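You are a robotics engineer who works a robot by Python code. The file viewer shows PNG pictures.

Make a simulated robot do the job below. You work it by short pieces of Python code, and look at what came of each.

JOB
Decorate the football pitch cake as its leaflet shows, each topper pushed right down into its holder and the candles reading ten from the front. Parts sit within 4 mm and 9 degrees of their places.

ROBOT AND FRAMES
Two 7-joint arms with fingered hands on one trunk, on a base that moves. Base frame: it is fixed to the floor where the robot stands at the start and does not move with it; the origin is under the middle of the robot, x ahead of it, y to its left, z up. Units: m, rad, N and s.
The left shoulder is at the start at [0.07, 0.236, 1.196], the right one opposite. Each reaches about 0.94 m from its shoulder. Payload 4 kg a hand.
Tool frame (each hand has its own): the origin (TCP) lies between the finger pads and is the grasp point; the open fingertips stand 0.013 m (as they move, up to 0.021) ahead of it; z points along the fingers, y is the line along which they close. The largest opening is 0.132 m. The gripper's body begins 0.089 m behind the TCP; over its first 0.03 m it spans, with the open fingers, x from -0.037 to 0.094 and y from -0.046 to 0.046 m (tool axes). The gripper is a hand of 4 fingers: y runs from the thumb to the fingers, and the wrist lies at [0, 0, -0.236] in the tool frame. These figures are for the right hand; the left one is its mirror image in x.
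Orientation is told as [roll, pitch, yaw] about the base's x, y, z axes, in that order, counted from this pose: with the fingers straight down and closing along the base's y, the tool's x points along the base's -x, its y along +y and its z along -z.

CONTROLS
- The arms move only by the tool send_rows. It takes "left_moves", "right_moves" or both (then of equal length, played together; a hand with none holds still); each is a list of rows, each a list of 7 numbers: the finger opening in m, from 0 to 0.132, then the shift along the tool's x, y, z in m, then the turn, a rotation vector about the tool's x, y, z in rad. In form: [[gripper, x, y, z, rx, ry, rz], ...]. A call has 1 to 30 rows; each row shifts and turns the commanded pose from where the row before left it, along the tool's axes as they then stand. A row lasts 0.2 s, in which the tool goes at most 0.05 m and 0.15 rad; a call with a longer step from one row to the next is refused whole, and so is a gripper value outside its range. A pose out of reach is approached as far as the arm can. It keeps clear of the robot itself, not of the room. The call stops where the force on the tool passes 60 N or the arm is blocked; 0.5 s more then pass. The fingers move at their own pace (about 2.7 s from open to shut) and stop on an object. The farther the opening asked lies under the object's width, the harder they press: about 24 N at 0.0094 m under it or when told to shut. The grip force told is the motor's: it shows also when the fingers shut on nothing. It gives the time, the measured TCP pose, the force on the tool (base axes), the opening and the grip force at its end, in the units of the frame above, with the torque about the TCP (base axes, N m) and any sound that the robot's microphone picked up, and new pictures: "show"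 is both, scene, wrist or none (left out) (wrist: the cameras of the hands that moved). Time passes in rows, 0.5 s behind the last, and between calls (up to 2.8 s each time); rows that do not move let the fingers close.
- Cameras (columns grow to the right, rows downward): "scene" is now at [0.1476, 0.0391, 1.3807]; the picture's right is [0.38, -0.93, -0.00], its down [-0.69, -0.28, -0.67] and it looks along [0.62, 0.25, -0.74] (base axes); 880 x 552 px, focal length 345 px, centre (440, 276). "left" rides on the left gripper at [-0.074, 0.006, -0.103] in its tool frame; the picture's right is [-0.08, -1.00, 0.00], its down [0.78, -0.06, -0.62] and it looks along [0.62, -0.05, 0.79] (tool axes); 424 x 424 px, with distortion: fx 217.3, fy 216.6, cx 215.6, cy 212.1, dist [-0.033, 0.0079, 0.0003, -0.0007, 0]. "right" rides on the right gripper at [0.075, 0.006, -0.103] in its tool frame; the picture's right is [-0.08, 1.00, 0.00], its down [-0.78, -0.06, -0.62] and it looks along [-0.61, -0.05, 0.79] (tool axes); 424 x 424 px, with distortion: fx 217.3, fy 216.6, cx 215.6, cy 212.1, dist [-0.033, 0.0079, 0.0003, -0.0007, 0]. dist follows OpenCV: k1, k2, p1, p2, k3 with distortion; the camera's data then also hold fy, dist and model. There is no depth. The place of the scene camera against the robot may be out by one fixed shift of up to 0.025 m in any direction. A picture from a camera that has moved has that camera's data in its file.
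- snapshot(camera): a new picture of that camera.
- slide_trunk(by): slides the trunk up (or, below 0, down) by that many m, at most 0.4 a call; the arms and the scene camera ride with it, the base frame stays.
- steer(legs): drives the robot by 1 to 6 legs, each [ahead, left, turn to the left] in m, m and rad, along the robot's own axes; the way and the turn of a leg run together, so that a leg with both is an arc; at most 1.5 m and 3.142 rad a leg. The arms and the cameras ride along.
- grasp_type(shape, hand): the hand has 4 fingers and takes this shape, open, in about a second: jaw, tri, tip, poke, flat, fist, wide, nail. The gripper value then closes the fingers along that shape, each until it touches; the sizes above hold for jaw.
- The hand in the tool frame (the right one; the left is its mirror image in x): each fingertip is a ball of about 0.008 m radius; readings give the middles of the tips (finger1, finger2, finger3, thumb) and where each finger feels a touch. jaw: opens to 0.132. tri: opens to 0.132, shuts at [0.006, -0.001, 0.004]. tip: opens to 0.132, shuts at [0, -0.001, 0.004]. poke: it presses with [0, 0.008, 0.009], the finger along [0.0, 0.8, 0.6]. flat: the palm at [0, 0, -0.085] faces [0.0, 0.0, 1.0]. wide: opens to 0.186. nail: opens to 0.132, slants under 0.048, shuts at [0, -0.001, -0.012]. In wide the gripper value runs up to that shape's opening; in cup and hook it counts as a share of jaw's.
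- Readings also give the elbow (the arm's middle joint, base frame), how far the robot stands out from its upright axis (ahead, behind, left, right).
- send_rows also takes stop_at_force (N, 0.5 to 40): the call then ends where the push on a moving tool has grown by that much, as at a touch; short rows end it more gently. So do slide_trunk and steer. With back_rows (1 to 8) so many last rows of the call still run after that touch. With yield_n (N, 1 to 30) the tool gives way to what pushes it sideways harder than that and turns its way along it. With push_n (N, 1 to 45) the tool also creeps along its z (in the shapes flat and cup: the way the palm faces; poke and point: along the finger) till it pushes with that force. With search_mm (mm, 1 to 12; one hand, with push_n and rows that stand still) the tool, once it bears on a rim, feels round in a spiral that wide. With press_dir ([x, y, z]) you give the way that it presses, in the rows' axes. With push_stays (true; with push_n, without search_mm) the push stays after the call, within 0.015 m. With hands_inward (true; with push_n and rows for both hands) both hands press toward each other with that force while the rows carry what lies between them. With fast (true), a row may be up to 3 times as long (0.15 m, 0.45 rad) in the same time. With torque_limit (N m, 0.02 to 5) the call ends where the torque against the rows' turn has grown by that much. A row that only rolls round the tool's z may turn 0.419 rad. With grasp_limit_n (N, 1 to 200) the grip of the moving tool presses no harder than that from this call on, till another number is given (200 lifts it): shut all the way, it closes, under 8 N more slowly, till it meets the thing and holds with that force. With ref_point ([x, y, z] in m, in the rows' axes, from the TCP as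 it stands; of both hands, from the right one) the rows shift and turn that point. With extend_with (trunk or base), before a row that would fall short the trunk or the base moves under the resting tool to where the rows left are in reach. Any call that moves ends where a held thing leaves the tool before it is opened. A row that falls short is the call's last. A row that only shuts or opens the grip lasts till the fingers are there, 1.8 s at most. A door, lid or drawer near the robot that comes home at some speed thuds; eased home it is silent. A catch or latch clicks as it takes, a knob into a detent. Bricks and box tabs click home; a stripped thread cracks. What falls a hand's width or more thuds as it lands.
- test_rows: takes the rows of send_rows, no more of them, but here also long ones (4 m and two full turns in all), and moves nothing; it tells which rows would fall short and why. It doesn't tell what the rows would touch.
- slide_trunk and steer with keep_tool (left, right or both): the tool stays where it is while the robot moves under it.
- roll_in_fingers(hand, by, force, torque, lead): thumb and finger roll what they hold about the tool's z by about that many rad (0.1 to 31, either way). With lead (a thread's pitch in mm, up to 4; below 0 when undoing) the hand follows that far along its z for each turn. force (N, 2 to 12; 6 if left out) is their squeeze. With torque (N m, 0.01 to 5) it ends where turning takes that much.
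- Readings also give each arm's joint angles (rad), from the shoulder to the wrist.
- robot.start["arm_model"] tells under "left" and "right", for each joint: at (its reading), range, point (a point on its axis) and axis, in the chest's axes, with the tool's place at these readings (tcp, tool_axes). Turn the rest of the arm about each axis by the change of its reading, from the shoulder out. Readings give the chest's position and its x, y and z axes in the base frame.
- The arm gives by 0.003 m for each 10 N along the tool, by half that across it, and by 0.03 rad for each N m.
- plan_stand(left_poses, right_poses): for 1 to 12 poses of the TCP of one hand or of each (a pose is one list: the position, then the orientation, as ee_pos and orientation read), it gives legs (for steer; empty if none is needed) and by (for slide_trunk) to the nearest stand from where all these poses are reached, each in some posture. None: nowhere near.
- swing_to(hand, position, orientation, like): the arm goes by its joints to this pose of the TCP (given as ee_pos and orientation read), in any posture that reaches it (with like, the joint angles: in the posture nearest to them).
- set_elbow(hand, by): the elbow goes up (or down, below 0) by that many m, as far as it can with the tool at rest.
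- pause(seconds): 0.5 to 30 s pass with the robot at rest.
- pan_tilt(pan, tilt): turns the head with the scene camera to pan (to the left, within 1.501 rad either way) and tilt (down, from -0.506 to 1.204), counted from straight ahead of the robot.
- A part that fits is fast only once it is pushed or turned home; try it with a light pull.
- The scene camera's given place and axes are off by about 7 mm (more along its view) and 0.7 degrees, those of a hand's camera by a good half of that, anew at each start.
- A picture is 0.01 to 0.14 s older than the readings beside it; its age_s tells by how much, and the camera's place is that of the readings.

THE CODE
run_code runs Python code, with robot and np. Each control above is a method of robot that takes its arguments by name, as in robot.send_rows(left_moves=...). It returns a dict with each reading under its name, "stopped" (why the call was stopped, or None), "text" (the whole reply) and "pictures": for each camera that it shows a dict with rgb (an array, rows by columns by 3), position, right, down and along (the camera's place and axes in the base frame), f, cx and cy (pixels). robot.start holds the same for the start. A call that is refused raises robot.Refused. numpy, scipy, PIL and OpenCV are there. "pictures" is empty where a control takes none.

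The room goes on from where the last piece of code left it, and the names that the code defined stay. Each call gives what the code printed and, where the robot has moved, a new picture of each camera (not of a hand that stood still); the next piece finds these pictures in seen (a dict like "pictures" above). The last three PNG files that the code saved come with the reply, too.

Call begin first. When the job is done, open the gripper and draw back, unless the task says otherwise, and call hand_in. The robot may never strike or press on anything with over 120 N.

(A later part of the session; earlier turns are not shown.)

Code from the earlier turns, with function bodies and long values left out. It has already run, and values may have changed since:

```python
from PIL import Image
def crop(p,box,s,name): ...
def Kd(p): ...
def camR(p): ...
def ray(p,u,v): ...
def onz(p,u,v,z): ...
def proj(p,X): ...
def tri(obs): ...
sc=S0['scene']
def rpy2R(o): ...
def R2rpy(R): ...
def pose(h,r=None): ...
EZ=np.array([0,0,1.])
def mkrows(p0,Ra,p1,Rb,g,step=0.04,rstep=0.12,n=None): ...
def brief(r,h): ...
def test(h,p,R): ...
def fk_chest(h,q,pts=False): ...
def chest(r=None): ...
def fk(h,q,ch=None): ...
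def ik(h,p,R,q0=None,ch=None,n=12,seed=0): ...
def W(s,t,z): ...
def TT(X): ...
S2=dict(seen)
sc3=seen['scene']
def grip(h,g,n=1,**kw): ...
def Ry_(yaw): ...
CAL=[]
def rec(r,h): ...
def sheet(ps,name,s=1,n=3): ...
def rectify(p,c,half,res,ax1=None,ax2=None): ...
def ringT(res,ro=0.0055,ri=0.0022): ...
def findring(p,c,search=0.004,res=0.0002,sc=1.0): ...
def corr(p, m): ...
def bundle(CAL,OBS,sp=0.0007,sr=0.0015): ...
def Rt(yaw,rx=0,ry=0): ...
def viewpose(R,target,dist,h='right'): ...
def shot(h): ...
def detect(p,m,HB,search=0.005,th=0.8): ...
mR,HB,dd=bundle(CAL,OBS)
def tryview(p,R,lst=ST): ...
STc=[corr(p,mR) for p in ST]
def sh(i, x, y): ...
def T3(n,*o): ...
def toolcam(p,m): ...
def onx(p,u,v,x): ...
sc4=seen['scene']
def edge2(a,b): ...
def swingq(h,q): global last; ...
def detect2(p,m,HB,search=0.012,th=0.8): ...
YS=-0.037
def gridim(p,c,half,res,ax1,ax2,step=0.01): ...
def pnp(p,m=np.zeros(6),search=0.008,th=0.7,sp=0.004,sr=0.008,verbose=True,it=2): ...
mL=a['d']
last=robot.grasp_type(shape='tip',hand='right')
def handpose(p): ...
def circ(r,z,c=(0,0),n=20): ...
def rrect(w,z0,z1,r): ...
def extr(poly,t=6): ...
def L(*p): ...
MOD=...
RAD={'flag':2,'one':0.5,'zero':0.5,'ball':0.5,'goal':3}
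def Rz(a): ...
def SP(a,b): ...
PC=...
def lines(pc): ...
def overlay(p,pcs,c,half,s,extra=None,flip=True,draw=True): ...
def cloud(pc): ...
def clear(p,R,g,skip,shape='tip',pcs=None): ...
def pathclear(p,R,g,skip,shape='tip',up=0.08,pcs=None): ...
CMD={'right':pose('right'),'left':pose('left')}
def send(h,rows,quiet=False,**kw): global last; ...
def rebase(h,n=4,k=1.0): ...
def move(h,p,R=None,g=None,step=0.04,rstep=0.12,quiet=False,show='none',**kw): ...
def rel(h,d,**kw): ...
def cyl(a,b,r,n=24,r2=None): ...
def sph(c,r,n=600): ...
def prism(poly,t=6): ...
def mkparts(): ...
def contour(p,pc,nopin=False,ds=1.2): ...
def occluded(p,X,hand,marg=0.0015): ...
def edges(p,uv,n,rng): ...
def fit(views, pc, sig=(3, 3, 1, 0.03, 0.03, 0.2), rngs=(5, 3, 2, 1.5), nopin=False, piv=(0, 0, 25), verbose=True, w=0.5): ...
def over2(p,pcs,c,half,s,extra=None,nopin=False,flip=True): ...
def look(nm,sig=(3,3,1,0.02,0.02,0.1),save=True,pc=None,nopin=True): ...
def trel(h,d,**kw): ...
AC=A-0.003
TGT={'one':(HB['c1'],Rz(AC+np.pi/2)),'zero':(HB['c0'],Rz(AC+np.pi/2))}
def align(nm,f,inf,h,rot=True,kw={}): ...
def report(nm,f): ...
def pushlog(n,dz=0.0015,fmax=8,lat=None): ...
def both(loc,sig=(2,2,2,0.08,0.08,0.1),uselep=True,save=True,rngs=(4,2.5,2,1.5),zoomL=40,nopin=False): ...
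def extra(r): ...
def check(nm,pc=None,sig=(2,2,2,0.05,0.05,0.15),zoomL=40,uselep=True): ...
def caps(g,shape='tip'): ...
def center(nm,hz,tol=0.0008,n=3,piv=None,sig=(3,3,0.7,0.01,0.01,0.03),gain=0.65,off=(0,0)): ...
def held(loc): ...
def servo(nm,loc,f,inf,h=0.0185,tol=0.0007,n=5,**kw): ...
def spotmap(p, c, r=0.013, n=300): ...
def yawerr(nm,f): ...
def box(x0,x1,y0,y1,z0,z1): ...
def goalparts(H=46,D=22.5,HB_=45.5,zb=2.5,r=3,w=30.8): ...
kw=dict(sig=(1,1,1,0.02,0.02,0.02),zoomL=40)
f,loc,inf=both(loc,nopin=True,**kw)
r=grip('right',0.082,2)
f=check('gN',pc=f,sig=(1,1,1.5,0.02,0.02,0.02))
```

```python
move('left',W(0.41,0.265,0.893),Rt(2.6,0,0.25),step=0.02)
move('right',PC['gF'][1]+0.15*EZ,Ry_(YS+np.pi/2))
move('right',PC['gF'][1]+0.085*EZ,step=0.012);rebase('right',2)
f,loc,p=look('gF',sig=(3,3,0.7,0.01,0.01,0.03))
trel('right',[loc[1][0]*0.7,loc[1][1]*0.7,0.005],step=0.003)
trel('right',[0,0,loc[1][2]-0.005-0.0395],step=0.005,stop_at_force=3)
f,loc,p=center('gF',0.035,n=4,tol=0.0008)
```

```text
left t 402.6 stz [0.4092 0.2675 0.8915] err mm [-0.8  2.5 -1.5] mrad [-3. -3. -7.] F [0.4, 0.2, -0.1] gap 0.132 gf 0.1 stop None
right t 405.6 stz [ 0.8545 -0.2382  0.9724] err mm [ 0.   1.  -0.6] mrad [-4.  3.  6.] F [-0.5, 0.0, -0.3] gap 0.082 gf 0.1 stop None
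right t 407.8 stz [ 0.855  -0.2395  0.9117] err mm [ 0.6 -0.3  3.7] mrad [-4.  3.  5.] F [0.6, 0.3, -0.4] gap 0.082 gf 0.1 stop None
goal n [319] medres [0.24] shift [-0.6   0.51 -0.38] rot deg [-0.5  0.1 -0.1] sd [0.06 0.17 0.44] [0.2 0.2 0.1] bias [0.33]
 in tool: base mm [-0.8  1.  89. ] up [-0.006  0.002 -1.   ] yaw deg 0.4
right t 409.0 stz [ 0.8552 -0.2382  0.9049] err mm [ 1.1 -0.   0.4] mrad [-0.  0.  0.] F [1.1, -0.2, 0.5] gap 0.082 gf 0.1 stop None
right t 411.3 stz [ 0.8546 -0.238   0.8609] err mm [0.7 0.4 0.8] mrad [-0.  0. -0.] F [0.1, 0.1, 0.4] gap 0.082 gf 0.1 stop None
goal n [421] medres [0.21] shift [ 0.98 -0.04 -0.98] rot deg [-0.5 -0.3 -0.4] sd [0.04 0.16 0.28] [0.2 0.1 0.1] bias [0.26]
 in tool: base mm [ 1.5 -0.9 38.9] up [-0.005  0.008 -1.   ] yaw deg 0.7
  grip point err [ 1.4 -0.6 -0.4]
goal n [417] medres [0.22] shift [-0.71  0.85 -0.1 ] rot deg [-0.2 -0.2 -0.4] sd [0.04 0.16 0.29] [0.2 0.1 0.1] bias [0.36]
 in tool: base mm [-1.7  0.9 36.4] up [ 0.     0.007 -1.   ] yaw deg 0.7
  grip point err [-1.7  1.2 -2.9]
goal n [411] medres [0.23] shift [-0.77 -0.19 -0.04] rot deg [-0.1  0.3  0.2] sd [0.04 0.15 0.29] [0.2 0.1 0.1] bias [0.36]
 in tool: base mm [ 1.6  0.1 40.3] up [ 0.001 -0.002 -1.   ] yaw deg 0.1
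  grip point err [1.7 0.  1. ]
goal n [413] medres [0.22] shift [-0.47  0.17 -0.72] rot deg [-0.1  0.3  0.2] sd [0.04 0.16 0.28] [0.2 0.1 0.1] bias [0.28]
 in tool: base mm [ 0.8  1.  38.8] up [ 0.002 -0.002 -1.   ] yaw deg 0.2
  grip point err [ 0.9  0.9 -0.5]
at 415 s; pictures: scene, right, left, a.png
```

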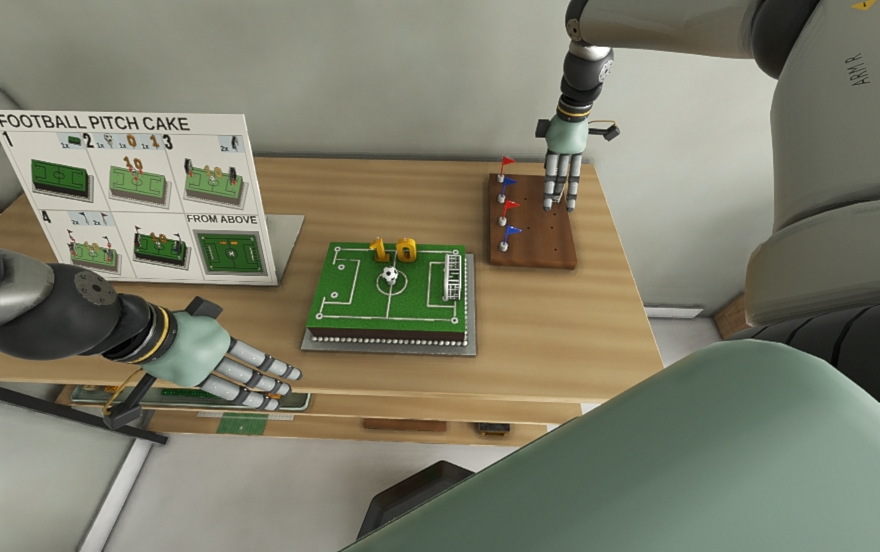

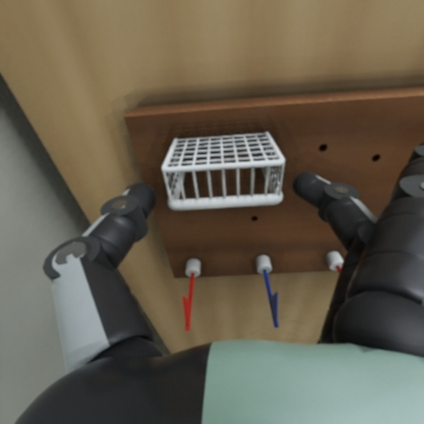

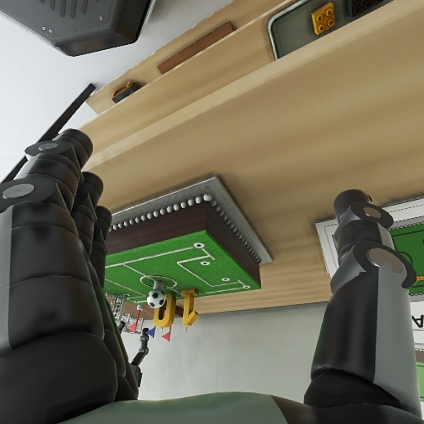

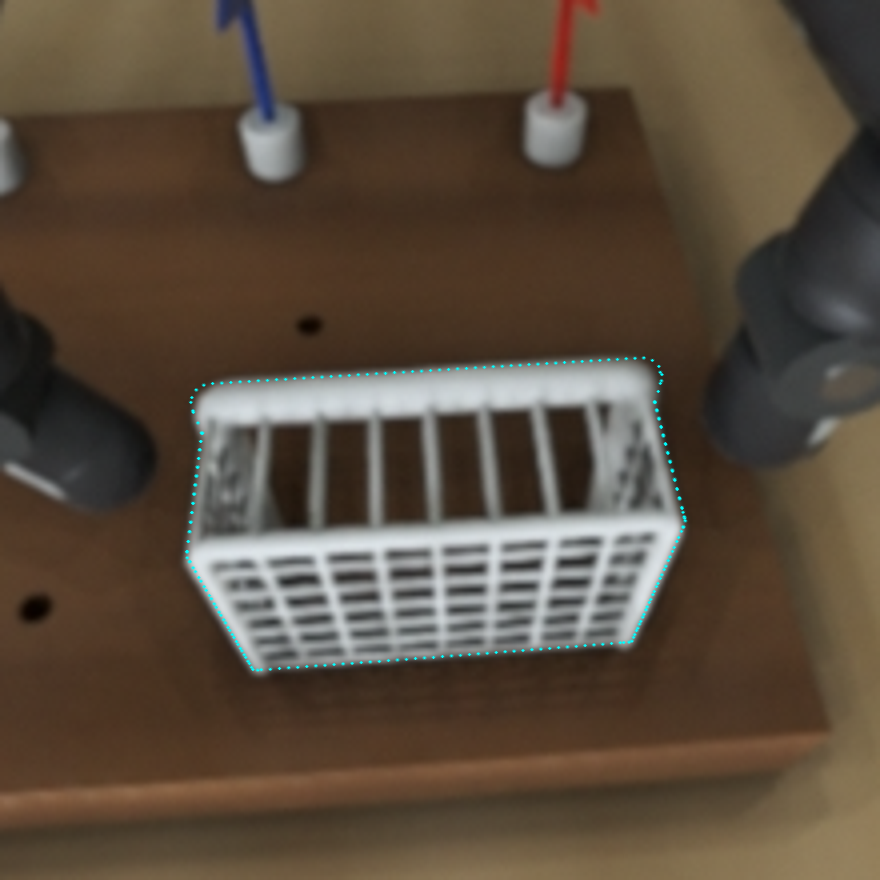

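```python
r=grip('right',0.0,1,grasp_limit_n=8);r=grip('right',0.0,4);print(r.get('right_touch'))
f,loc,p=look('gF',pc=f,sig=(2,2,0.7,0.03,0.03,0.05))
rel('right',[0,0,0.022],step=0.0025)
f,loc,p=look('gF',pc=held(loc),sig=(2,2,1.5,0.06,0.06,0.05));print(last.get('right_touch'))
if last.get('right_touch') and last['right_touch'][1] and abs(loc[1][2]-0.039)<0.004:
    rel('right',[0,0,0.115],step=0.012)
    move('right',W(0.70,-0.05,0.995),Ry_(np.pi*0.75),step=0.025,rstep=0.1)
    move('right',W(0.60,0.12,0.995),Ry_(np.pi*1.25),step=0.025,rstep=0.1)
    p0,Ra=CMD['right'];print(robot.test_rows(right_moves=mkrows(p0,Ra,TGT['gF'][0]+0.07*EZ,Ry_(1.5*np.pi),0.0))['text'])
```

```text
right t 417.3 stz [ 0.8549 -0.2382  0.8611] err mm [ 1.4  1.  -0.5] mrad [ 0.  2. -1.] F [0.3, -0.5, 0.0] gap 0.0609 gf 7.8 stop None
right t 418.3 stz [ 0.8549 -0.2381  0.8611] err mm [ 1.4  1.1 -0.5] mrad [0. 2. 0.] F [-2.2, 0.0, 0.0] gap 0.0609 gf 8.1 stop None
[None, [-0.0008, 0.0311, 0.0042], None, [-0.0006, -0.0349, 0.0025]]
goal n [404] medres [0.21] shift [ 1.6  -0.04  0.36] rot deg [ 0.2  0.8 -0.4] sd [0.04 0.15 0.28] [0.2 0.1 0.1] bias [0.39]
 in tool: base mm [ 0.7 -0.4 38.5] up [ 0.005 -0.015 -1.   ] yaw deg 0.6
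right t 420.9 stz [ 0.8534 -0.2396  0.882 ] err mm [-0.1 -0.3 -1.6] mrad [-0.  0.  0.] F [-0.3, 0.1, 0.8] gap 0.0609 gf 8.0 stop None
goal n [396] medres [0.22] shift [2.06 0.1  0.56] rot deg [ 0.2 -0.2 -0. ] sd [0.04 0.18 0.32] [0.2 0.1 0.1] bias [0.38]
 in tool: base mm [ 0.5 -2.4 37.8] up [ 0.008 -0.011 -1.   ] yaw deg 0.6
[None, [0.0005, 0.0304, 0.005], None, [-0.0003, -0.0345, 0.003]]
right t 424.4 stz [ 0.8533 -0.2387  0.9967] err mm [-0.2  0.6 -1.9] mrad [-0.  0.  0.] F [0.5, -0.6, -0.8] gap 0.0609 gf 7.8 stop None
right t 427.4 stz [ 0.7029 -0.0471  0.9957] err mm [2.9 2.9 0.7] mrad [ 2.  1. -6.] F [1.3, 0.0, -0.2] gap 0.0606 gf 8.0 stop None
right t 431.8 stz [0.6012 0.12   0.9944] err mm [ 1.2 -0.  -0.6] mrad [ 1.  2. -8.] F [-0.3, -0.4, -0.5] gap 0.0606 gf 8.2 stop None
every row is in reach
right fingertips at the last pose, as now bent (base frame): [[0.536, 0.427, 0.922], [0.505, 0.39, 0.92], [0.561, 0.387, 0.925], [0.432, 0.362, 0.921]]
at 432 s; pictures: scene, right, a.png
```

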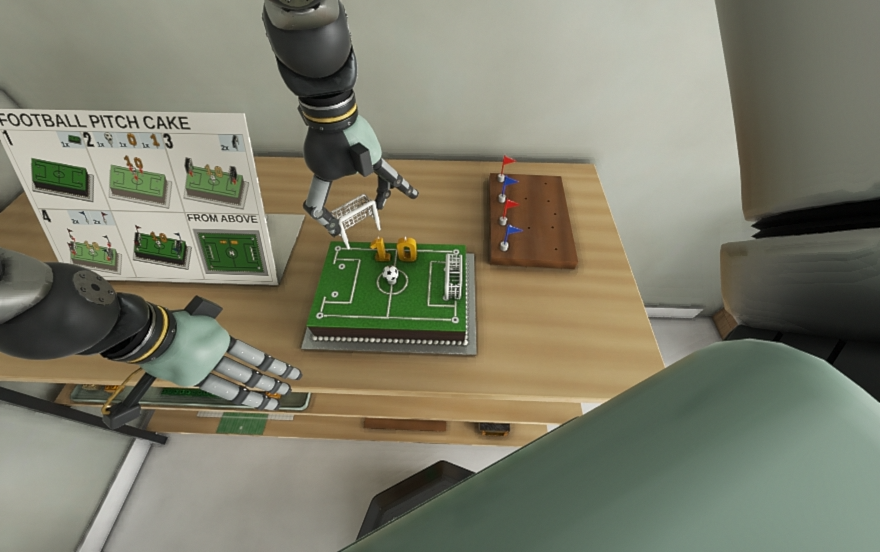

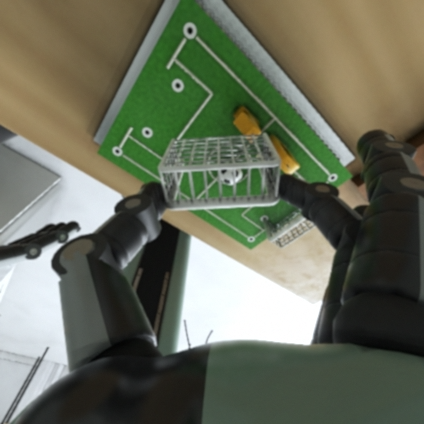

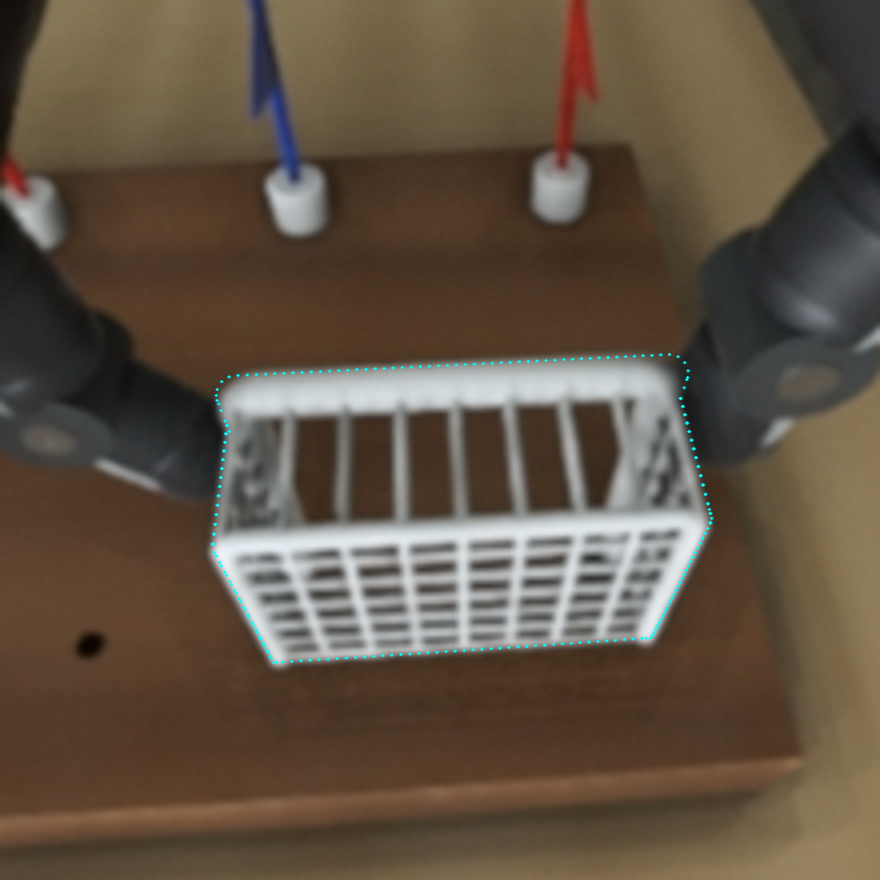

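```python
move('right',TGT['gF'][0]+0.125*EZ,Ry_(1.5*np.pi-0.003),step=0.02,rstep=0.1)
move('right',TGT['gF'][0]+0.068*EZ,step=0.01);rebase('right',2);print(last['right_joint angles'])
f,loc,inf=both(loc,sig=(1.5,1.5,1.5,0.03,0.03,0.03));report('gF',f)
pnp(inf['p'],mR,sp=0.001,sr=0.003);pnp(robot.snapshot(camera='left')['pictures']['left'],mL);
align('gF',f,inf,0.022)
f,loc,inf=both(loc,**kw);report('gF',f)
f,loc,inf=servo('gF',loc,f,inf,h=0.018,**kw)
Image.fromarray(overlay(inf['views'][1][0],[],TGT['gF'][0]+0.008*EZ,32,14)).save('b.png')
```

```text
right t 433.9 stz [0.5755 0.1796 0.9791] err mm [ 1.2  0.8 -2. ] mrad [-4. -2. -3.] F [-0.1, 0.0, 0.3] gap 0.0606 gf 8.0 stop None
right t 435.6 stz [0.5754 0.1788 0.9206] err mm [ 1.1 -0.  -3.5] mrad [-4. -2. -5.] F [0.5, 0.0, 0.2] gap 0.0606 gf 8.0 stop None
[2.147, 0.099, -2.255, 1.695, -0.897, 0.492, -2.66]
goal n [339, 164] medres [0.16, 0.34] shift [ 1.9  -1.52 -3.31] rot deg [ 0.1 -1.2  0.8] sd [0.06 0.06 0.1 ] [0.2 0.1 0.1] bias [ 0.58 -0.23]
 hand vis-read [-1.   0.7  1.2]  in tool: base [-1.  -0.  41.1] up [ 0.006 -0.033 -1.   ] yaw -0.2
 >> tip-hole [ 1.6 -0.3  8.8] base-hole [ 0.9 -0.2 24.8] rot err deg [-0.4 -2.2 -0.1]
pnp 3 rings; med px 0.07 d [ 0.3 -0.3 -0.5  1.   1.1  1. ]
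pnp 4 rings; med px 0.02 d [ 0.5  1.2  0.1 -1.3 -2.3 -0.4]
 move by [ 0.6 -0.1 -2.8] rot deg [0.4 2.2 0.1]
right t 436.9 stz [0.5757 0.1794 0.9197] err mm [-0.4  0.4  1.1] mrad [ 3. -2. -1.] F [0.3, 0.1, -0.6] gap 0.0606 gf 7.7 stop None
goal n [340, 180] medres [0.22, 0.39] shift [0.03 0.12 0.26] rot deg [-0.1 -0.2  0.1] sd [0.06 0.06 0.09] [0.2 0.2 0.1] bias [ 0.5  -0.15]
 hand vis-read [-0.1  0.6 -0.1]  in tool: base [-0.9  0.1 40.8] up [ 0.007 -0.036 -0.999] yaw -0.2
 >> tip-hole [-0.3  1.   6.8] base-hole [-0.3  0.9 22.8] rot err deg [ 0.2 -0.1  0.1]
goal n [328, 182] medres [0.19, 0.41] shift [-0.1  -0.02 -0.11] rot deg [-0.   0.4 -0.3] sd [0.06 0.05 0.09] [0.2 0.2 0.1] bias [ 0.57 -0.14]
 hand vis-read [-2.1  0.2 -0.1]  in tool: base [-0.9 -0.2 41. ] up [ 0.007 -0.028 -1.   ] yaw 0.0
 >> tip-hole [-0.7  0.3  2.5] base-hole [-0.6  0.2 18.5] rot err deg [ 0.2  0.2 -0.1]
goal n [323, 175] medres [0.14, 0.46] shift [-0.06 -0.12 -0.15] rot deg [-0.  0.  0.] sd [0.06 0.06 0.09] [0.2 0.2 0.1] bias [ 0.59 -0.18]
 hand vis-read [-1.5  0.2  0.4]  in tool: base [-1.  -0.3 41.1] up [ 0.007 -0.027 -1.   ] yaw -0.0
 >> tip-hole [-0.1 -0.5  2.6] base-hole [ 0.  -0.6 18.6] rot err deg [ 0.2  0.4 -0.1]
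at 440 s; pictures: scene, right, a.png, b.png
```

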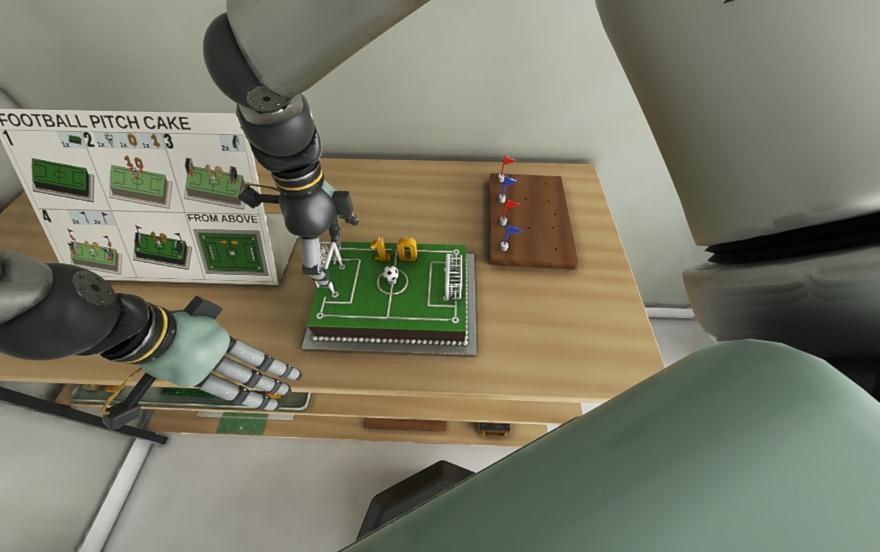

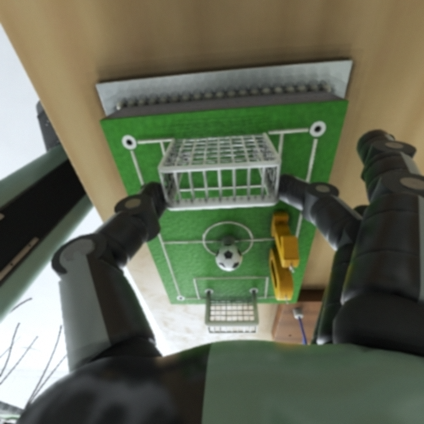

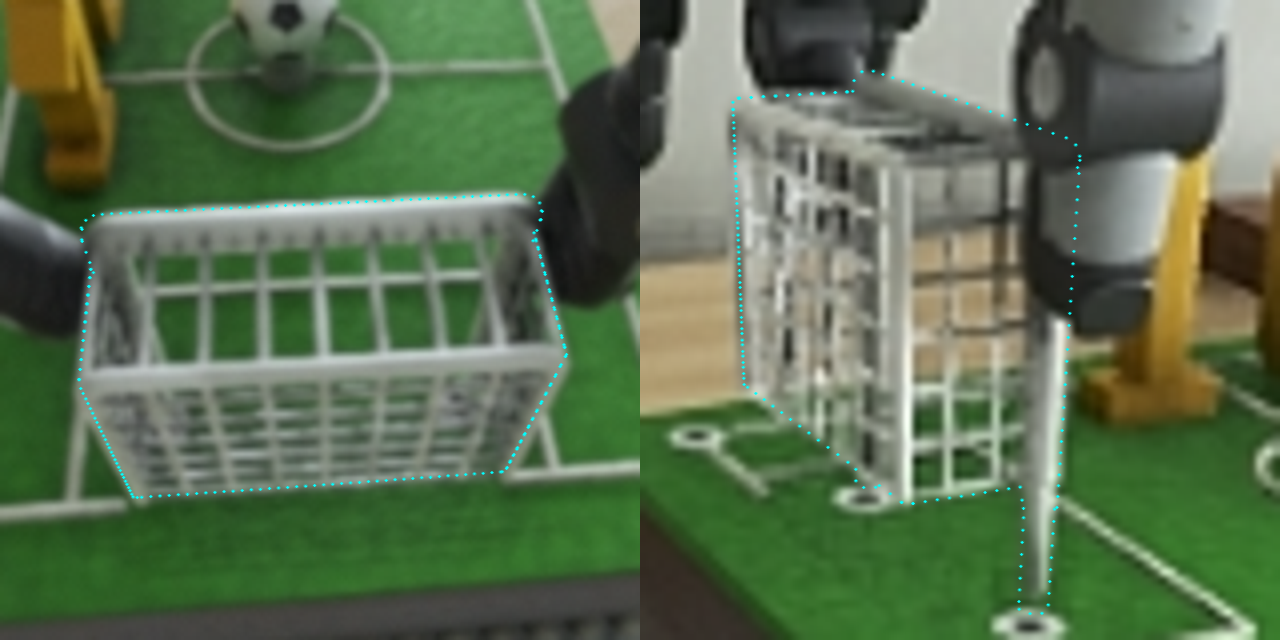

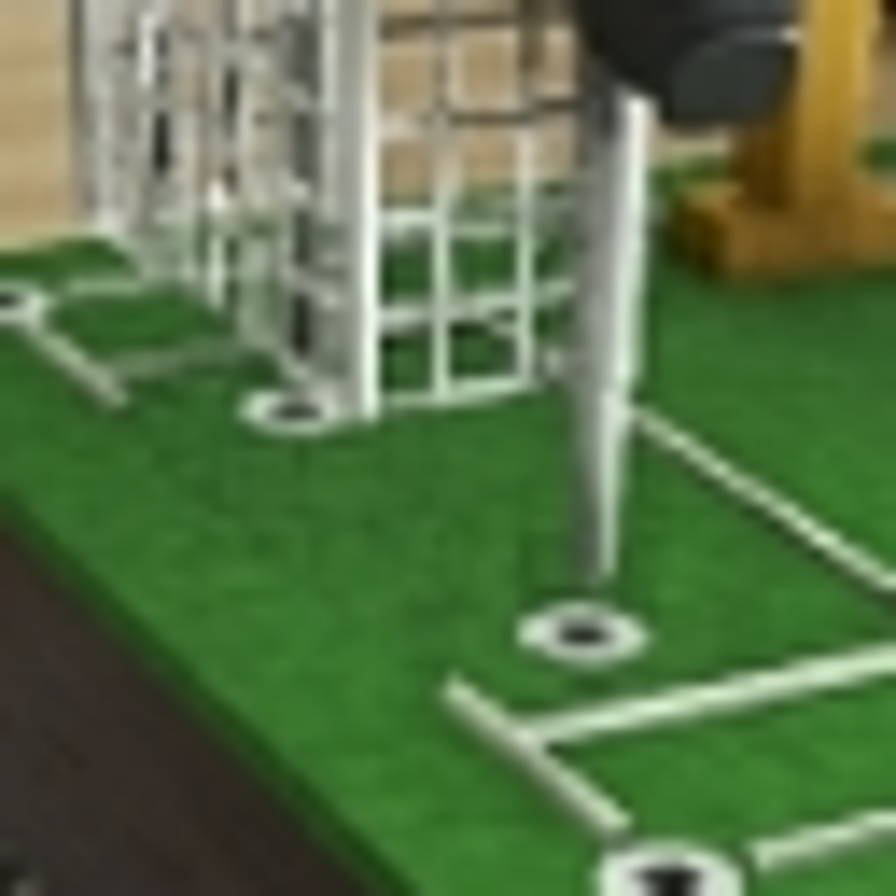

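```python
r=rel('right',W(0,0.0004,-0.010),step=0.0007,stop_at_force=2.5)
f,loc,inf=both(loc,nopin=True,save=False,**kw);report('gF',f);print(last['right_mean force'])
if not r['stopped'] and np.linalg.norm(last['right_mean force'])<1.5:
    e=TGT['gF'][0]-f[1];r=rel('right',[e[0]*0.5,e[1]*0.5,-0.008],step=0.001,stop_at_force=3)
    pushlog(8,dz=0.0012,fmax=4.5)
f,loc,inf=both(loc,nopin=True,**kw);report('gF',f)
Image.fromarray(overlay(inf['views'][1][0],[],TGT['gF'][0]+0.008*EZ,32,14)).save('b.png')
```

```text
right t 442.7 stz [0.5758 0.1787 0.9053] err mm [-0.8  0.   1. ] mrad [ 5. -3. -0.] F [1.6, 0.9, 0.7] gap 0.0606 gf 7.9 stop None
goal n [290, 156] medres [0.13, 0.45] shift [ 0.06 -0.11 -0.09] rot deg [-0.4 -0.1 -0.2] sd [0.06 0.07 0.11] [0.2 0.2 0.1] bias [ 0.62 -0.25]
 hand vis-read [-0.2  1.1 -0.4]  in tool: base [-1.3 -0.2 41.2] up [ 0.014 -0.03  -1.   ] yaw 0.2
 >> tip-hole [-0.   0.  -8.3] base-hole [-0.   0.1  7.7] rot err deg [-0.3 -0.  -0.2]
[1.06, 0.26, 0.48]
right t 445.5 stz [0.5768 0.1792 0.8955] err mm [ 0.1  0.5 -0.8] mrad [ 5. -5. -0.] F [1.2, 0.1, 0.4] gap 0.0606 gf 8.0 stop None
 cmd z 0.8951 z 0.8960 F [ 1.4 -0.4  0.3] gf 7.9 None []
 cmd z 0.8939 z 0.8943 F [ 1.7 -0.1  0.3] gf 7.9 None []
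 cmd z 0.8927 z 0.8938 F [ 1.3 -0.6  1.1] gf 7.4 None []
 cmd z 0.8915 z 0.8933 F [ 0.6 -0.9  2.9] gf 8.0 None []
 cmd z 0.8903 z 0.8929 F [0.5 0.  3.5] gf 8.0 None []
 cmd z 0.8891 z 0.8929 F [-0.7 -1.2  4.2] gf 7.9 None []
 cmd z 0.8879 z 0.8916 F [-0.5 -1.2  6.3] gf 7.8 None []
goal n [335, 138] medres [0.15, 0.42] shift [0.32 0.26 1.71] rot deg [ 0.7 -1.5  0.3] sd [0.06 0.07 0.11] [0.2 0.1 0.1] bias [0.45 0.07]
 hand vis-read [-1.2  0.   0.6]  in tool: base [-0.7  0.7 39.5] up [ 0.002 -0.055 -0.999] yaw -0.1
 >> tip-hole [  1.    0.4 -19.4] base-hole [ 0.6  0.2 -3.4] rot err deg [ 0.5 -1.5 -0. ]
at 454 s; pictures: scene, right, a.png, b.png
```

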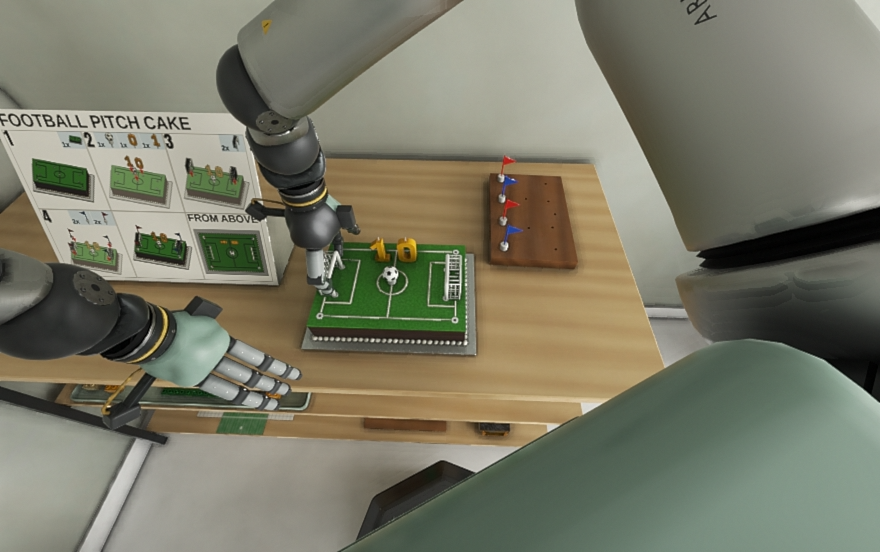

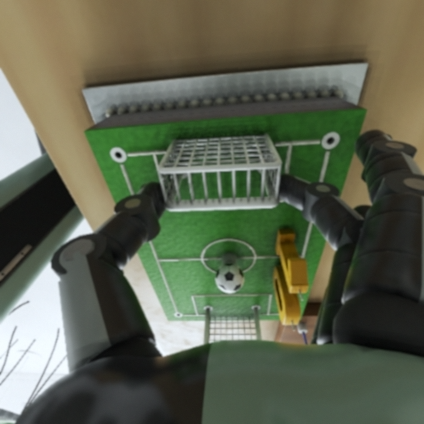

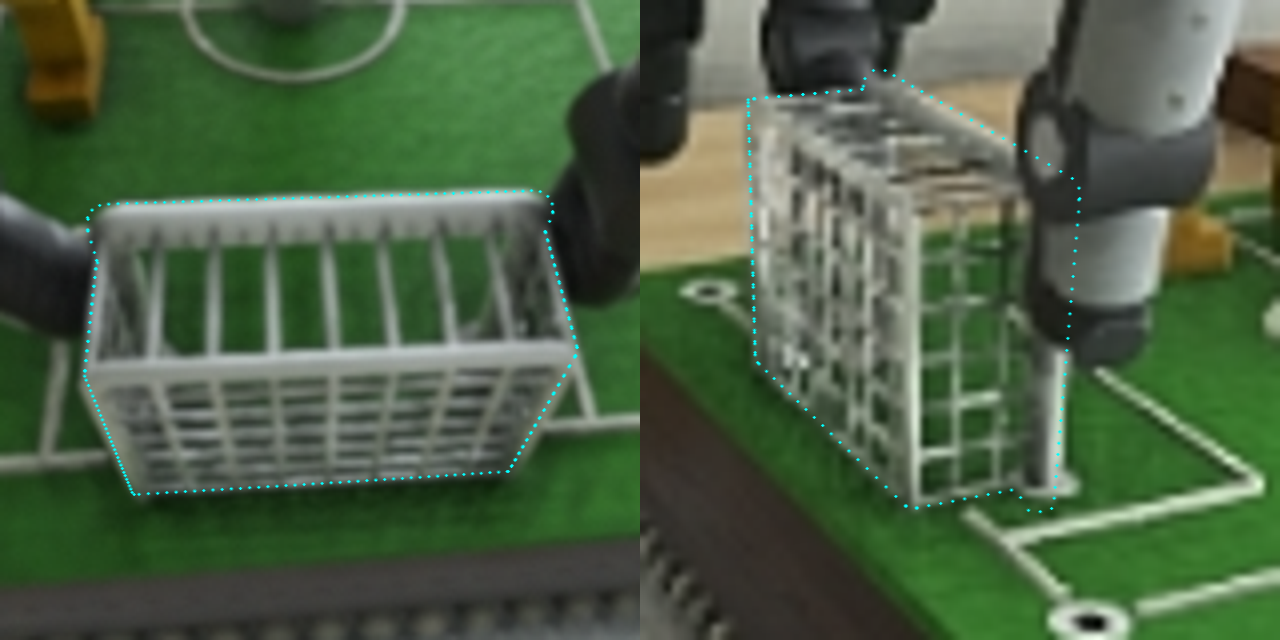

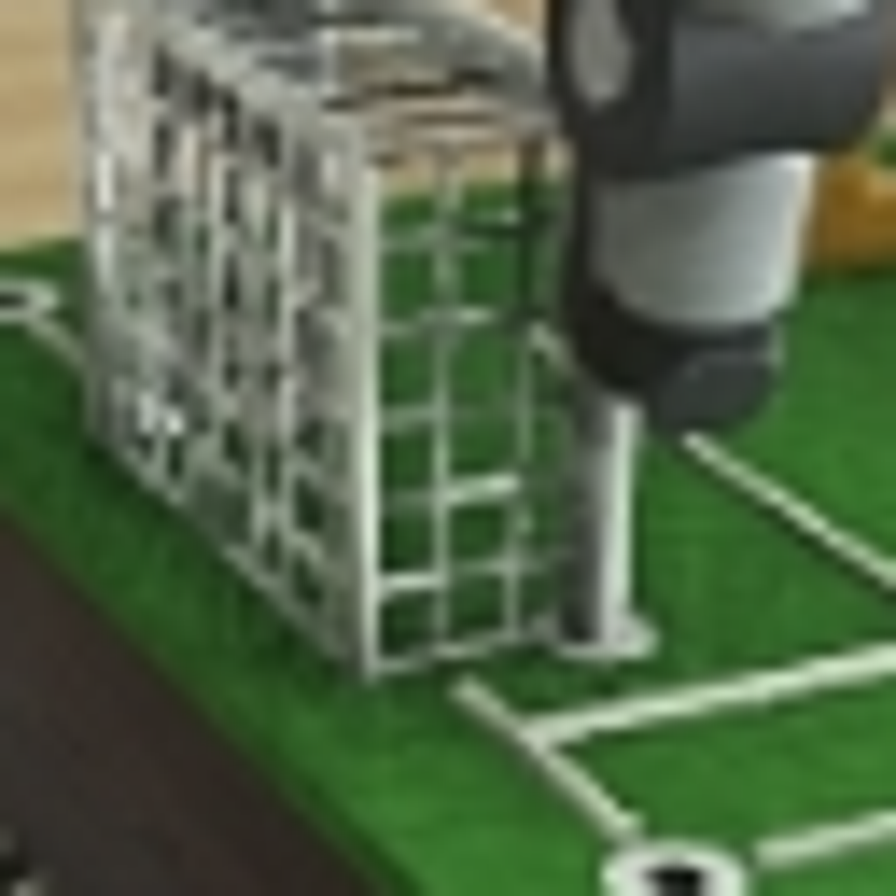

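```python
pushlog(4,dz=-0.0012,fmax=20)
grip('right',0.082,1);r=grip('right',0.082,2,quiet=True)
rel('right',[0,0,0.025],step=0.004);rel('right',[0,0,0.03],step=0.01)
f=check('gF',pc=f,sig=(1,1,1.5,0.02,0.02,0.02))
rel('right',[0,0,0.05])
MOD['goal']=[L((0,-30,0),(0,-30,47),(0,30,47),(0,30,0)),L((0,-30,46),(21,-30,46),(21,30,46),(0,30,46)),L((21,-30,46),(21,-30,4),(21,30,4),(21,30,46))]
PC['f2'][1]=SP(-35,0);PC['f3'][1]=SP(35,0);PC['f4'][1]=SP(105,0)
MOD['pen']=[L((0,0,30),(0,0,68)),L((0,0,44),(30,0,56),(0,0,68))];RAD['pen']=1
def cakebox():
    pts=[HB['C']+W(a,b,0) for a in np.linspace(-0.088,0.088,45) for b in np.linspace(-0.128,0.128,65) if abs(a)>0.05 and b<-0.08]
    return np.array(pts)
def mn(d): return min(list(d.values())+[15])
CORN={'NL':-1,'FL':-1,'NR':1,'FR':1}
placed={k:PC[k] for k in('one','zero','ball','gN','gF')}
for c,sg in CORN.items():
    row=[]
    for ph in range(0,360,15):
        pcs=dict(placed);pcs['self']=['pen',HB[c],Rz(AC+sg*np.pi/2)]
        row.append((ph,round(mn(pathclear(HB[c]+0.017*EZ,Ry_(np.radians(ph)),0.024,[],pcs=pcs,up=0.075)))))
    print(c,[x for x in row if x[1]>=3])
```

```text
cmd z 0.8891 z 0.8918 F [-0.1 -0.2  4.8] gf 8.1 None []
 cmd z 0.8903 z 0.8918 F [-0.1 -0.2  2.8] gf 8.1 None []
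 cmd z 0.8915 z 0.8919 F [ 0.5 -0.7  2.5] gf 8.1 None []
 cmd z 0.8927 z 0.8939 F [ 0.4 -0.5  0.9] gf 8.4 None []
right t 459.8 stz [0.5752 0.1794 0.8937] err mm [-1.4  0.7  1. ] mrad [3. 1. 1.] F [0.5, -0.2, -0.1] gap 0.0823 gf 0.0 stop None
right t 462.4 stz [0.576  0.179  0.9184] err mm [-0.7  0.3  0.7] mrad [3. 1. 1.] F [0.3, -0.1, 0.3] gap 0.0826 gf 0.0 stop None
right t 463.6 stz [0.5766 0.1787 0.9482] err mm [-0.1  0.1  0.5] mrad [ 5. -4.  2.] F [-0.6, 0.2, 0.0] gap 0.0826 gf 0.1 stop None
goal n [271, 167] medres [0.15, 0.28] shift [-0.9  -0.19 -0.47] rot deg [-0.5  2.9 -1.3] sd [0.08 0.05 0.12] [0.2 0.2 0.1] bias [0.61 0.  ]
 >> tip-hole [ -1.9  -0.2 -19.8] base-hole [-1.6 -0.2 -3.8] rot err deg [-0.1  1.4 -1.3]
right t 464.9 stz [0.5767 0.1789 0.9974] err mm [-0.   0.3 -0.3] mrad [ 7. -4.  2.] F [-0.9, 0.8, -0.1] gap 0.0826 gf 0.1 stop None
NL [(45, 5), (120, 3), (135, 5), (315, 4)]
FL [(45, 5), (225, 5), (240, 4), (315, 4)]
NR [(45, 5), (135, 4), (225, 5)]
FR [(135, 4), (225, 5), (300, 3), (315, 5)]
at 465 s; pictures: scene, right, a.png
```

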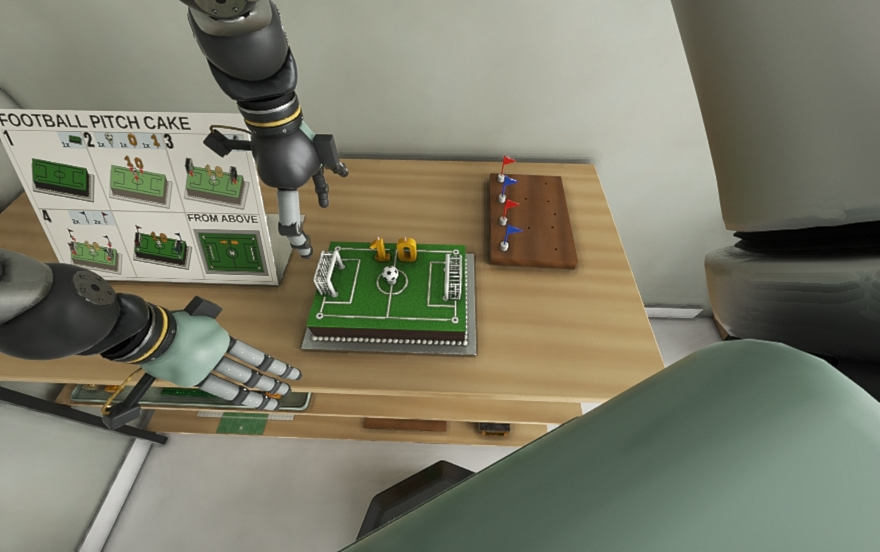

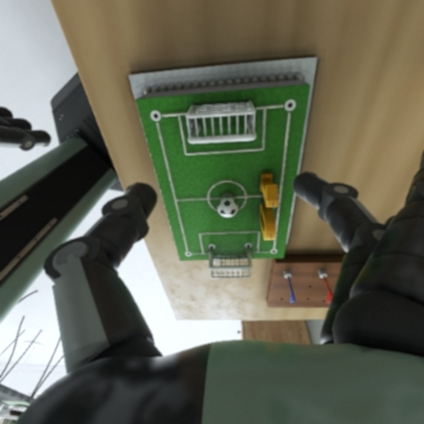

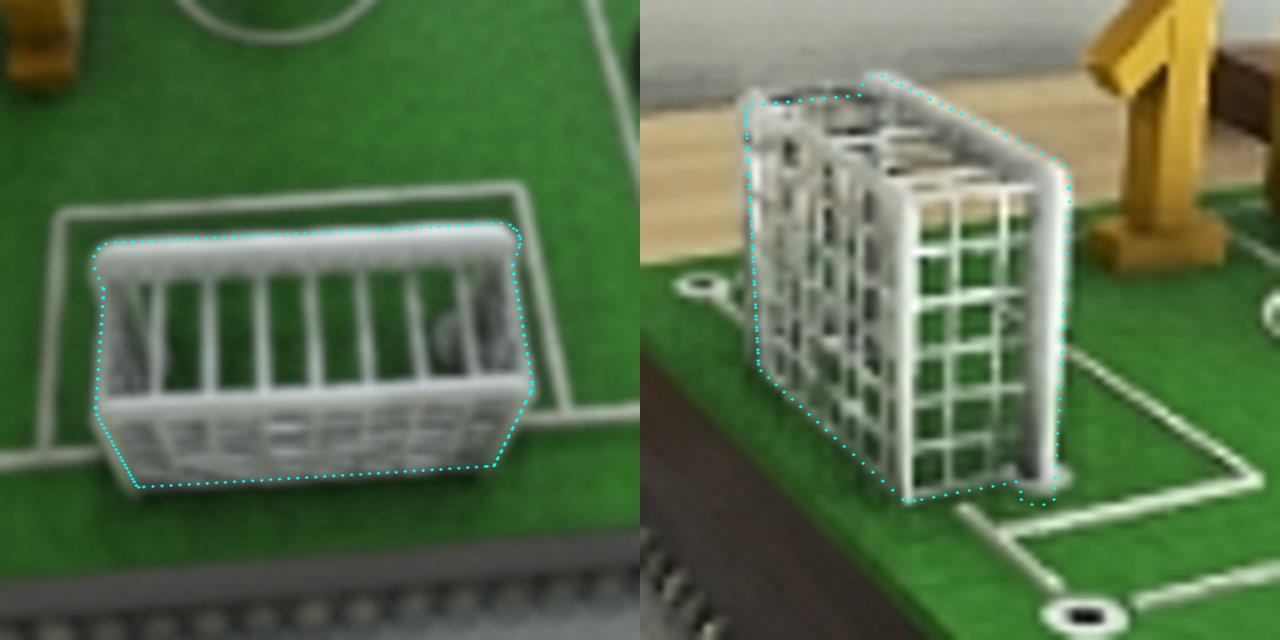

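```python
def evalflag(nm,c,pick,place,remaining):
    pcs={k:PC[k] for k in remaining if k!=nm};pcs['self']=['pen',PC[nm][1],PC[nm][2]]
    R=Ry_(YS+np.radians(pick));a=pathclear(PC[nm][1]+0.017*EZ,R,0.024,[],pcs=pcs,up=0.075)
    pcs=dict(placed);pcs['self']=['pen',HB[c],Rz(AC+CORN[c]*np.pi/2)]
    R2=Ry_(np.radians(place));b=pathclear(HB[c]+0.017*EZ,R2,0.024,[],pcs=pcs,up=0.075)
    o1=ik('right',PC[nm][1]+0.017*EZ,R,q0=[1.9,0.9,-2.2,1.2,-1.3,0.3,0.75-np.radians(pick)],n=1);o2=ik('right',HB[c]+0.017*EZ,R2,q0=[2,0.3,-2.1,1.8,-1.1,0.3,1.9-np.radians(place)],n=1)
    print(nm,c,pick,place,a,b,[o[0][1][[3,4,6]].round(2) if o else None for o in(o1,o2)])
allf=['f1','f2','f3','f4']
for d in(-5,0,5): evalflag('f1','FR',-45+d,135+d,allf)
for d in(-5,0,5): evalflag('f1','NR',-45+d,135+d,allf)
for d in(-5,0,5,10): evalflag('f3','FR',45+d,225+d,allf)
for d in(-5,0,5): evalflag('f2','FL',-45+d,-45+d,allf[1:])
for d in(0,5,10): evalflag('f2','FL',225+d,225+d,allf[1:])
for d in(-5,0,5,10): evalflag('f4','NL',45+d,45+d,allf[3:])
for d in(-10,-5,0): evalflag('f4','NL',135+d,135+d,allf[3:])
```

```text
f1 FR -50 130 {'f2': 9.5, 'self': 5.8} {'gN': 5.8, 'self': 5.8} [array([ 1.88, -1.26,  2.22]), array([ 1.94, -1.19, -0.66])]
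f1 FR -45 135 {'f2': 14.2, 'self': 4.6} {'gN': 10.8, 'self': 4.5} [array([ 1.88, -1.26,  2.13]), array([ 1.94, -1.19, -0.75])]
f1 FR -40 140 {'self': 3.2} {'self': 3.2} [array([ 1.88, -1.26,  2.04]), array([ 1.94, -1.19, -0.84])]
f1 NR -50 130 {'f2': 9.5, 'self': 5.8} {'gN': 1.6, 'self': 5.8} [array([ 1.88, -1.26,  2.22]), array([ 2.39, -1.16, -0.18])]
f1 NR -45 135 {'f2': 14.2, 'self': 4.6} {'gN': 5.1, 'self': 4.5} [array([ 1.88, -1.26,  2.13]), array([ 2.39, -1.16, -0.27])]
f1 NR -40 140 {'self': 3.2} {'gN': 8.6, 'self': 3.2} [array([ 1.88, -1.26,  2.04]), array([ 2.39, -1.16, -0.35])]
f3 FR 40 220 {'self': 3.2} {'gN': 9.5, 'self': 3.2} [array([ 1.23, -1.22,  0.27]), array([ 1.94, -1.18, -2.23])]
f3 FR 45 225 {'f2': 14.2, 'self': 4.6} {'gN': 6.0, 'self': 4.6} [array([ 1.23, -1.22,  0.18]), array([ 1.94, -1.17, -2.31])]
f3 FR 50 230 {'f2': 9.5, 'self': 5.8} {'gN': 2.5, 'self': 5.9} [array([ 1.23, -1.22,  0.09]), array([ 1.94, -1.17, -2.4 ])]
f3 FR 55 235 {'f2': 4.7, 'f4': 14.6, 'self': 7.0} {'gN': -1.1, 'self': 7.0} [array([ 1.23, -1.22,  0.01]), array([ 1.94, -1.17, -2.49])]
f2 FL -50 -50 {'f3': 9.5, 'self': 5.8} {'gF': 1.5, 'self': 5.8} [array([ 1.59, -1.24,  2.03]), array([ 1.3 , -1.19,  2.53])]
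f2 FL -45 -45 {'f3': 14.2, 'self': 4.6} {'gF': 5.0, 'self': 4.5} [array([ 1.59, -1.24,  1.94]), array([ 1.31, -1.18,  2.45])]
f2 FL -40 -40 {'self': 3.2} {'gF': 8.4, 'self': 3.2} [array([ 1.59, -1.24,  1.86]), array([ 1.31, -1.18,  2.37])]
f2 FL 225 225 {'f3': -7.2, 'self': 4.8} {'gF': 13.2, 'self': 4.8} [array([ 1.6 , -1.18, -2.74]), array([ 1.33, -1.08, -2.2 ])]
f2 FL 230 230 {'f3': -11.8, 'self': 5.9} {'gF': 10.3, 'self': 5.9} [array([ 1.6 , -1.17, -2.83]), array([ 1.34, -1.08, -2.28])]
f2 FL 235 235 {'f3': -11.9, 'self': 7.0} {'gF': 7.2, 'self': 7.0} [array([ 1.61, -1.16, -2.91]), array([ 1.34, -1.06, -2.36])]
f4 NL 40 40 {'self': 3.2} {'gF': 8.3, 'self': 3.2} [array([ 0.67, -1.22,  0.02]), array([ 1.75, -1.08,  1.44])]
f4 NL 45 45 {'self': 4.6} {'gF': 4.9, 'self': 4.6} [array([ 0.67, -1.22, -0.07]), array([ 1.75, -1.08,  1.35])]
f4 NL 50 50 {'self': 5.8} {'gF': 1.4, 'self': 5.9} [array([ 0.67, -1.22, -0.15]), array([ 1.75, -1.08,  1.26])]
f4 NL 55 55 {'self': 7.0} {'gF': -2.2, 'self': 7.0} [array([ 0.67, -1.22, -0.24]), array([ 1.75, -1.07,  1.18])]
f4 NL 125 125 {'self': 7.0} {'gF': 6.3, 'self': 6.9} [array([ 0.68, -1.22, -1.46]), array([ 1.75, -1.07, -0.04])]
f4 NL 130 130 {'self': 5.9} {'gF': 9.5, 'self': 5.9} [array([ 0.68, -1.21, -1.54]), array([ 1.75, -1.07, -0.13])]
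f4 NL 135 135 {'self': 4.8} {'gF': 12.5, 'self': 4.7} [array([ 0.68, -1.21, -1.63]), array([ 1.75, -1.07, -0.22])]
at 465 s; pictures: none, as the robot has not moved
```

```python
print('table far edge',TT(onz(STc[4],215,355,0.807)),TT(onz(corr(CAL[1],mR),215,300,0.807)))
TGT['f1']=(HB['FR'],Rz(AC+np.pi/2));TGT['f3']=(HB['NR'],Rz(AC+np.pi/2));TGT['f2']=(HB['FL'],Rz(AC-np.pi/2));TGT['f4']=(HB['NL'],Rz(AC-np.pi/2))
move('right',W(0.62,0.08,1.0),Ry_(np.pi*1.0),g=0.026)
move('right',W(0.66,-0.05,1.0),Ry_(np.pi*0.4))
move('right',PC['f1'][1]+0.15*EZ,Ry_(YS+np.radians(-50)))
move('left',W(0.425,0.115,0.893),Rt(2.42,0,0.25),step=0.02)
move('right',PC['f1'][1]+0.092*EZ,step=0.012);rebase('right',2);print(last['right_joint angles'],last['right_finger_gap'])
f,loc,p=look('f1',sig=(3,3,0.7,0.01,0.01,0.15))
```

```text
table far edge [ 1.3068 -0.2284  0.807 ] [0.9755 0.0409 0.807 ]
right t 468.0 stz [0.6199 0.0793 1.0005] err mm [-0.1 -0.7  0.5] mrad [6. 0. 4.] F [0.2, 0.4, 0.1] gap 0.0252 gf 0.1 stop None
right t 472.4 stz [ 0.6602 -0.0498  1.0007] err mm [0.2 0.2 0.7] mrad [ 3. -2.  2.] F [-0.3, 0.2, -0.6] gap 0.0252 gf 0.0 stop None
right t 476.6 stz [ 0.6841 -0.1285  0.9733] err mm [ 0.4 -1.4  0.3] mrad [5. 0. 1.] F [-0.5, 0.2, -0.4] gap 0.0252 gf 0.1 stop None
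left t 478.7 stz [0.4262 0.1147 0.8896] err mm [ 1.2 -0.3 -3.4] mrad [ 1.  3. -3.] F [0.1, 0.0, -0.1] gap 0.132 gf 0.0 stop None
right t 480.3 stz [ 0.683  -0.1285  0.9155] err mm [-0.6 -1.3  0.5] mrad [2. 2. 4.] F [0.8, -0.5, 0.5] gap 0.0252 gf 0.1 stop None
[2.203, 0.984, -2.313, 1.95, -1.264, 0.237, 2.262] 0.0252
flag n [117] medres [0.13] shift [-0.41 -0.69  0.04] rot deg [-0.  -0.2  0.2] sd [0.19 0.24 0.68] [0.2 0.2 0.5] bias [0.07]
 in tool: base mm [ 0.7  0.4 92.2] up [ 0.004 -0.001 -1.   ] yaw deg -139.9
at 481 s; pictures: scene, right, left, a.png
```

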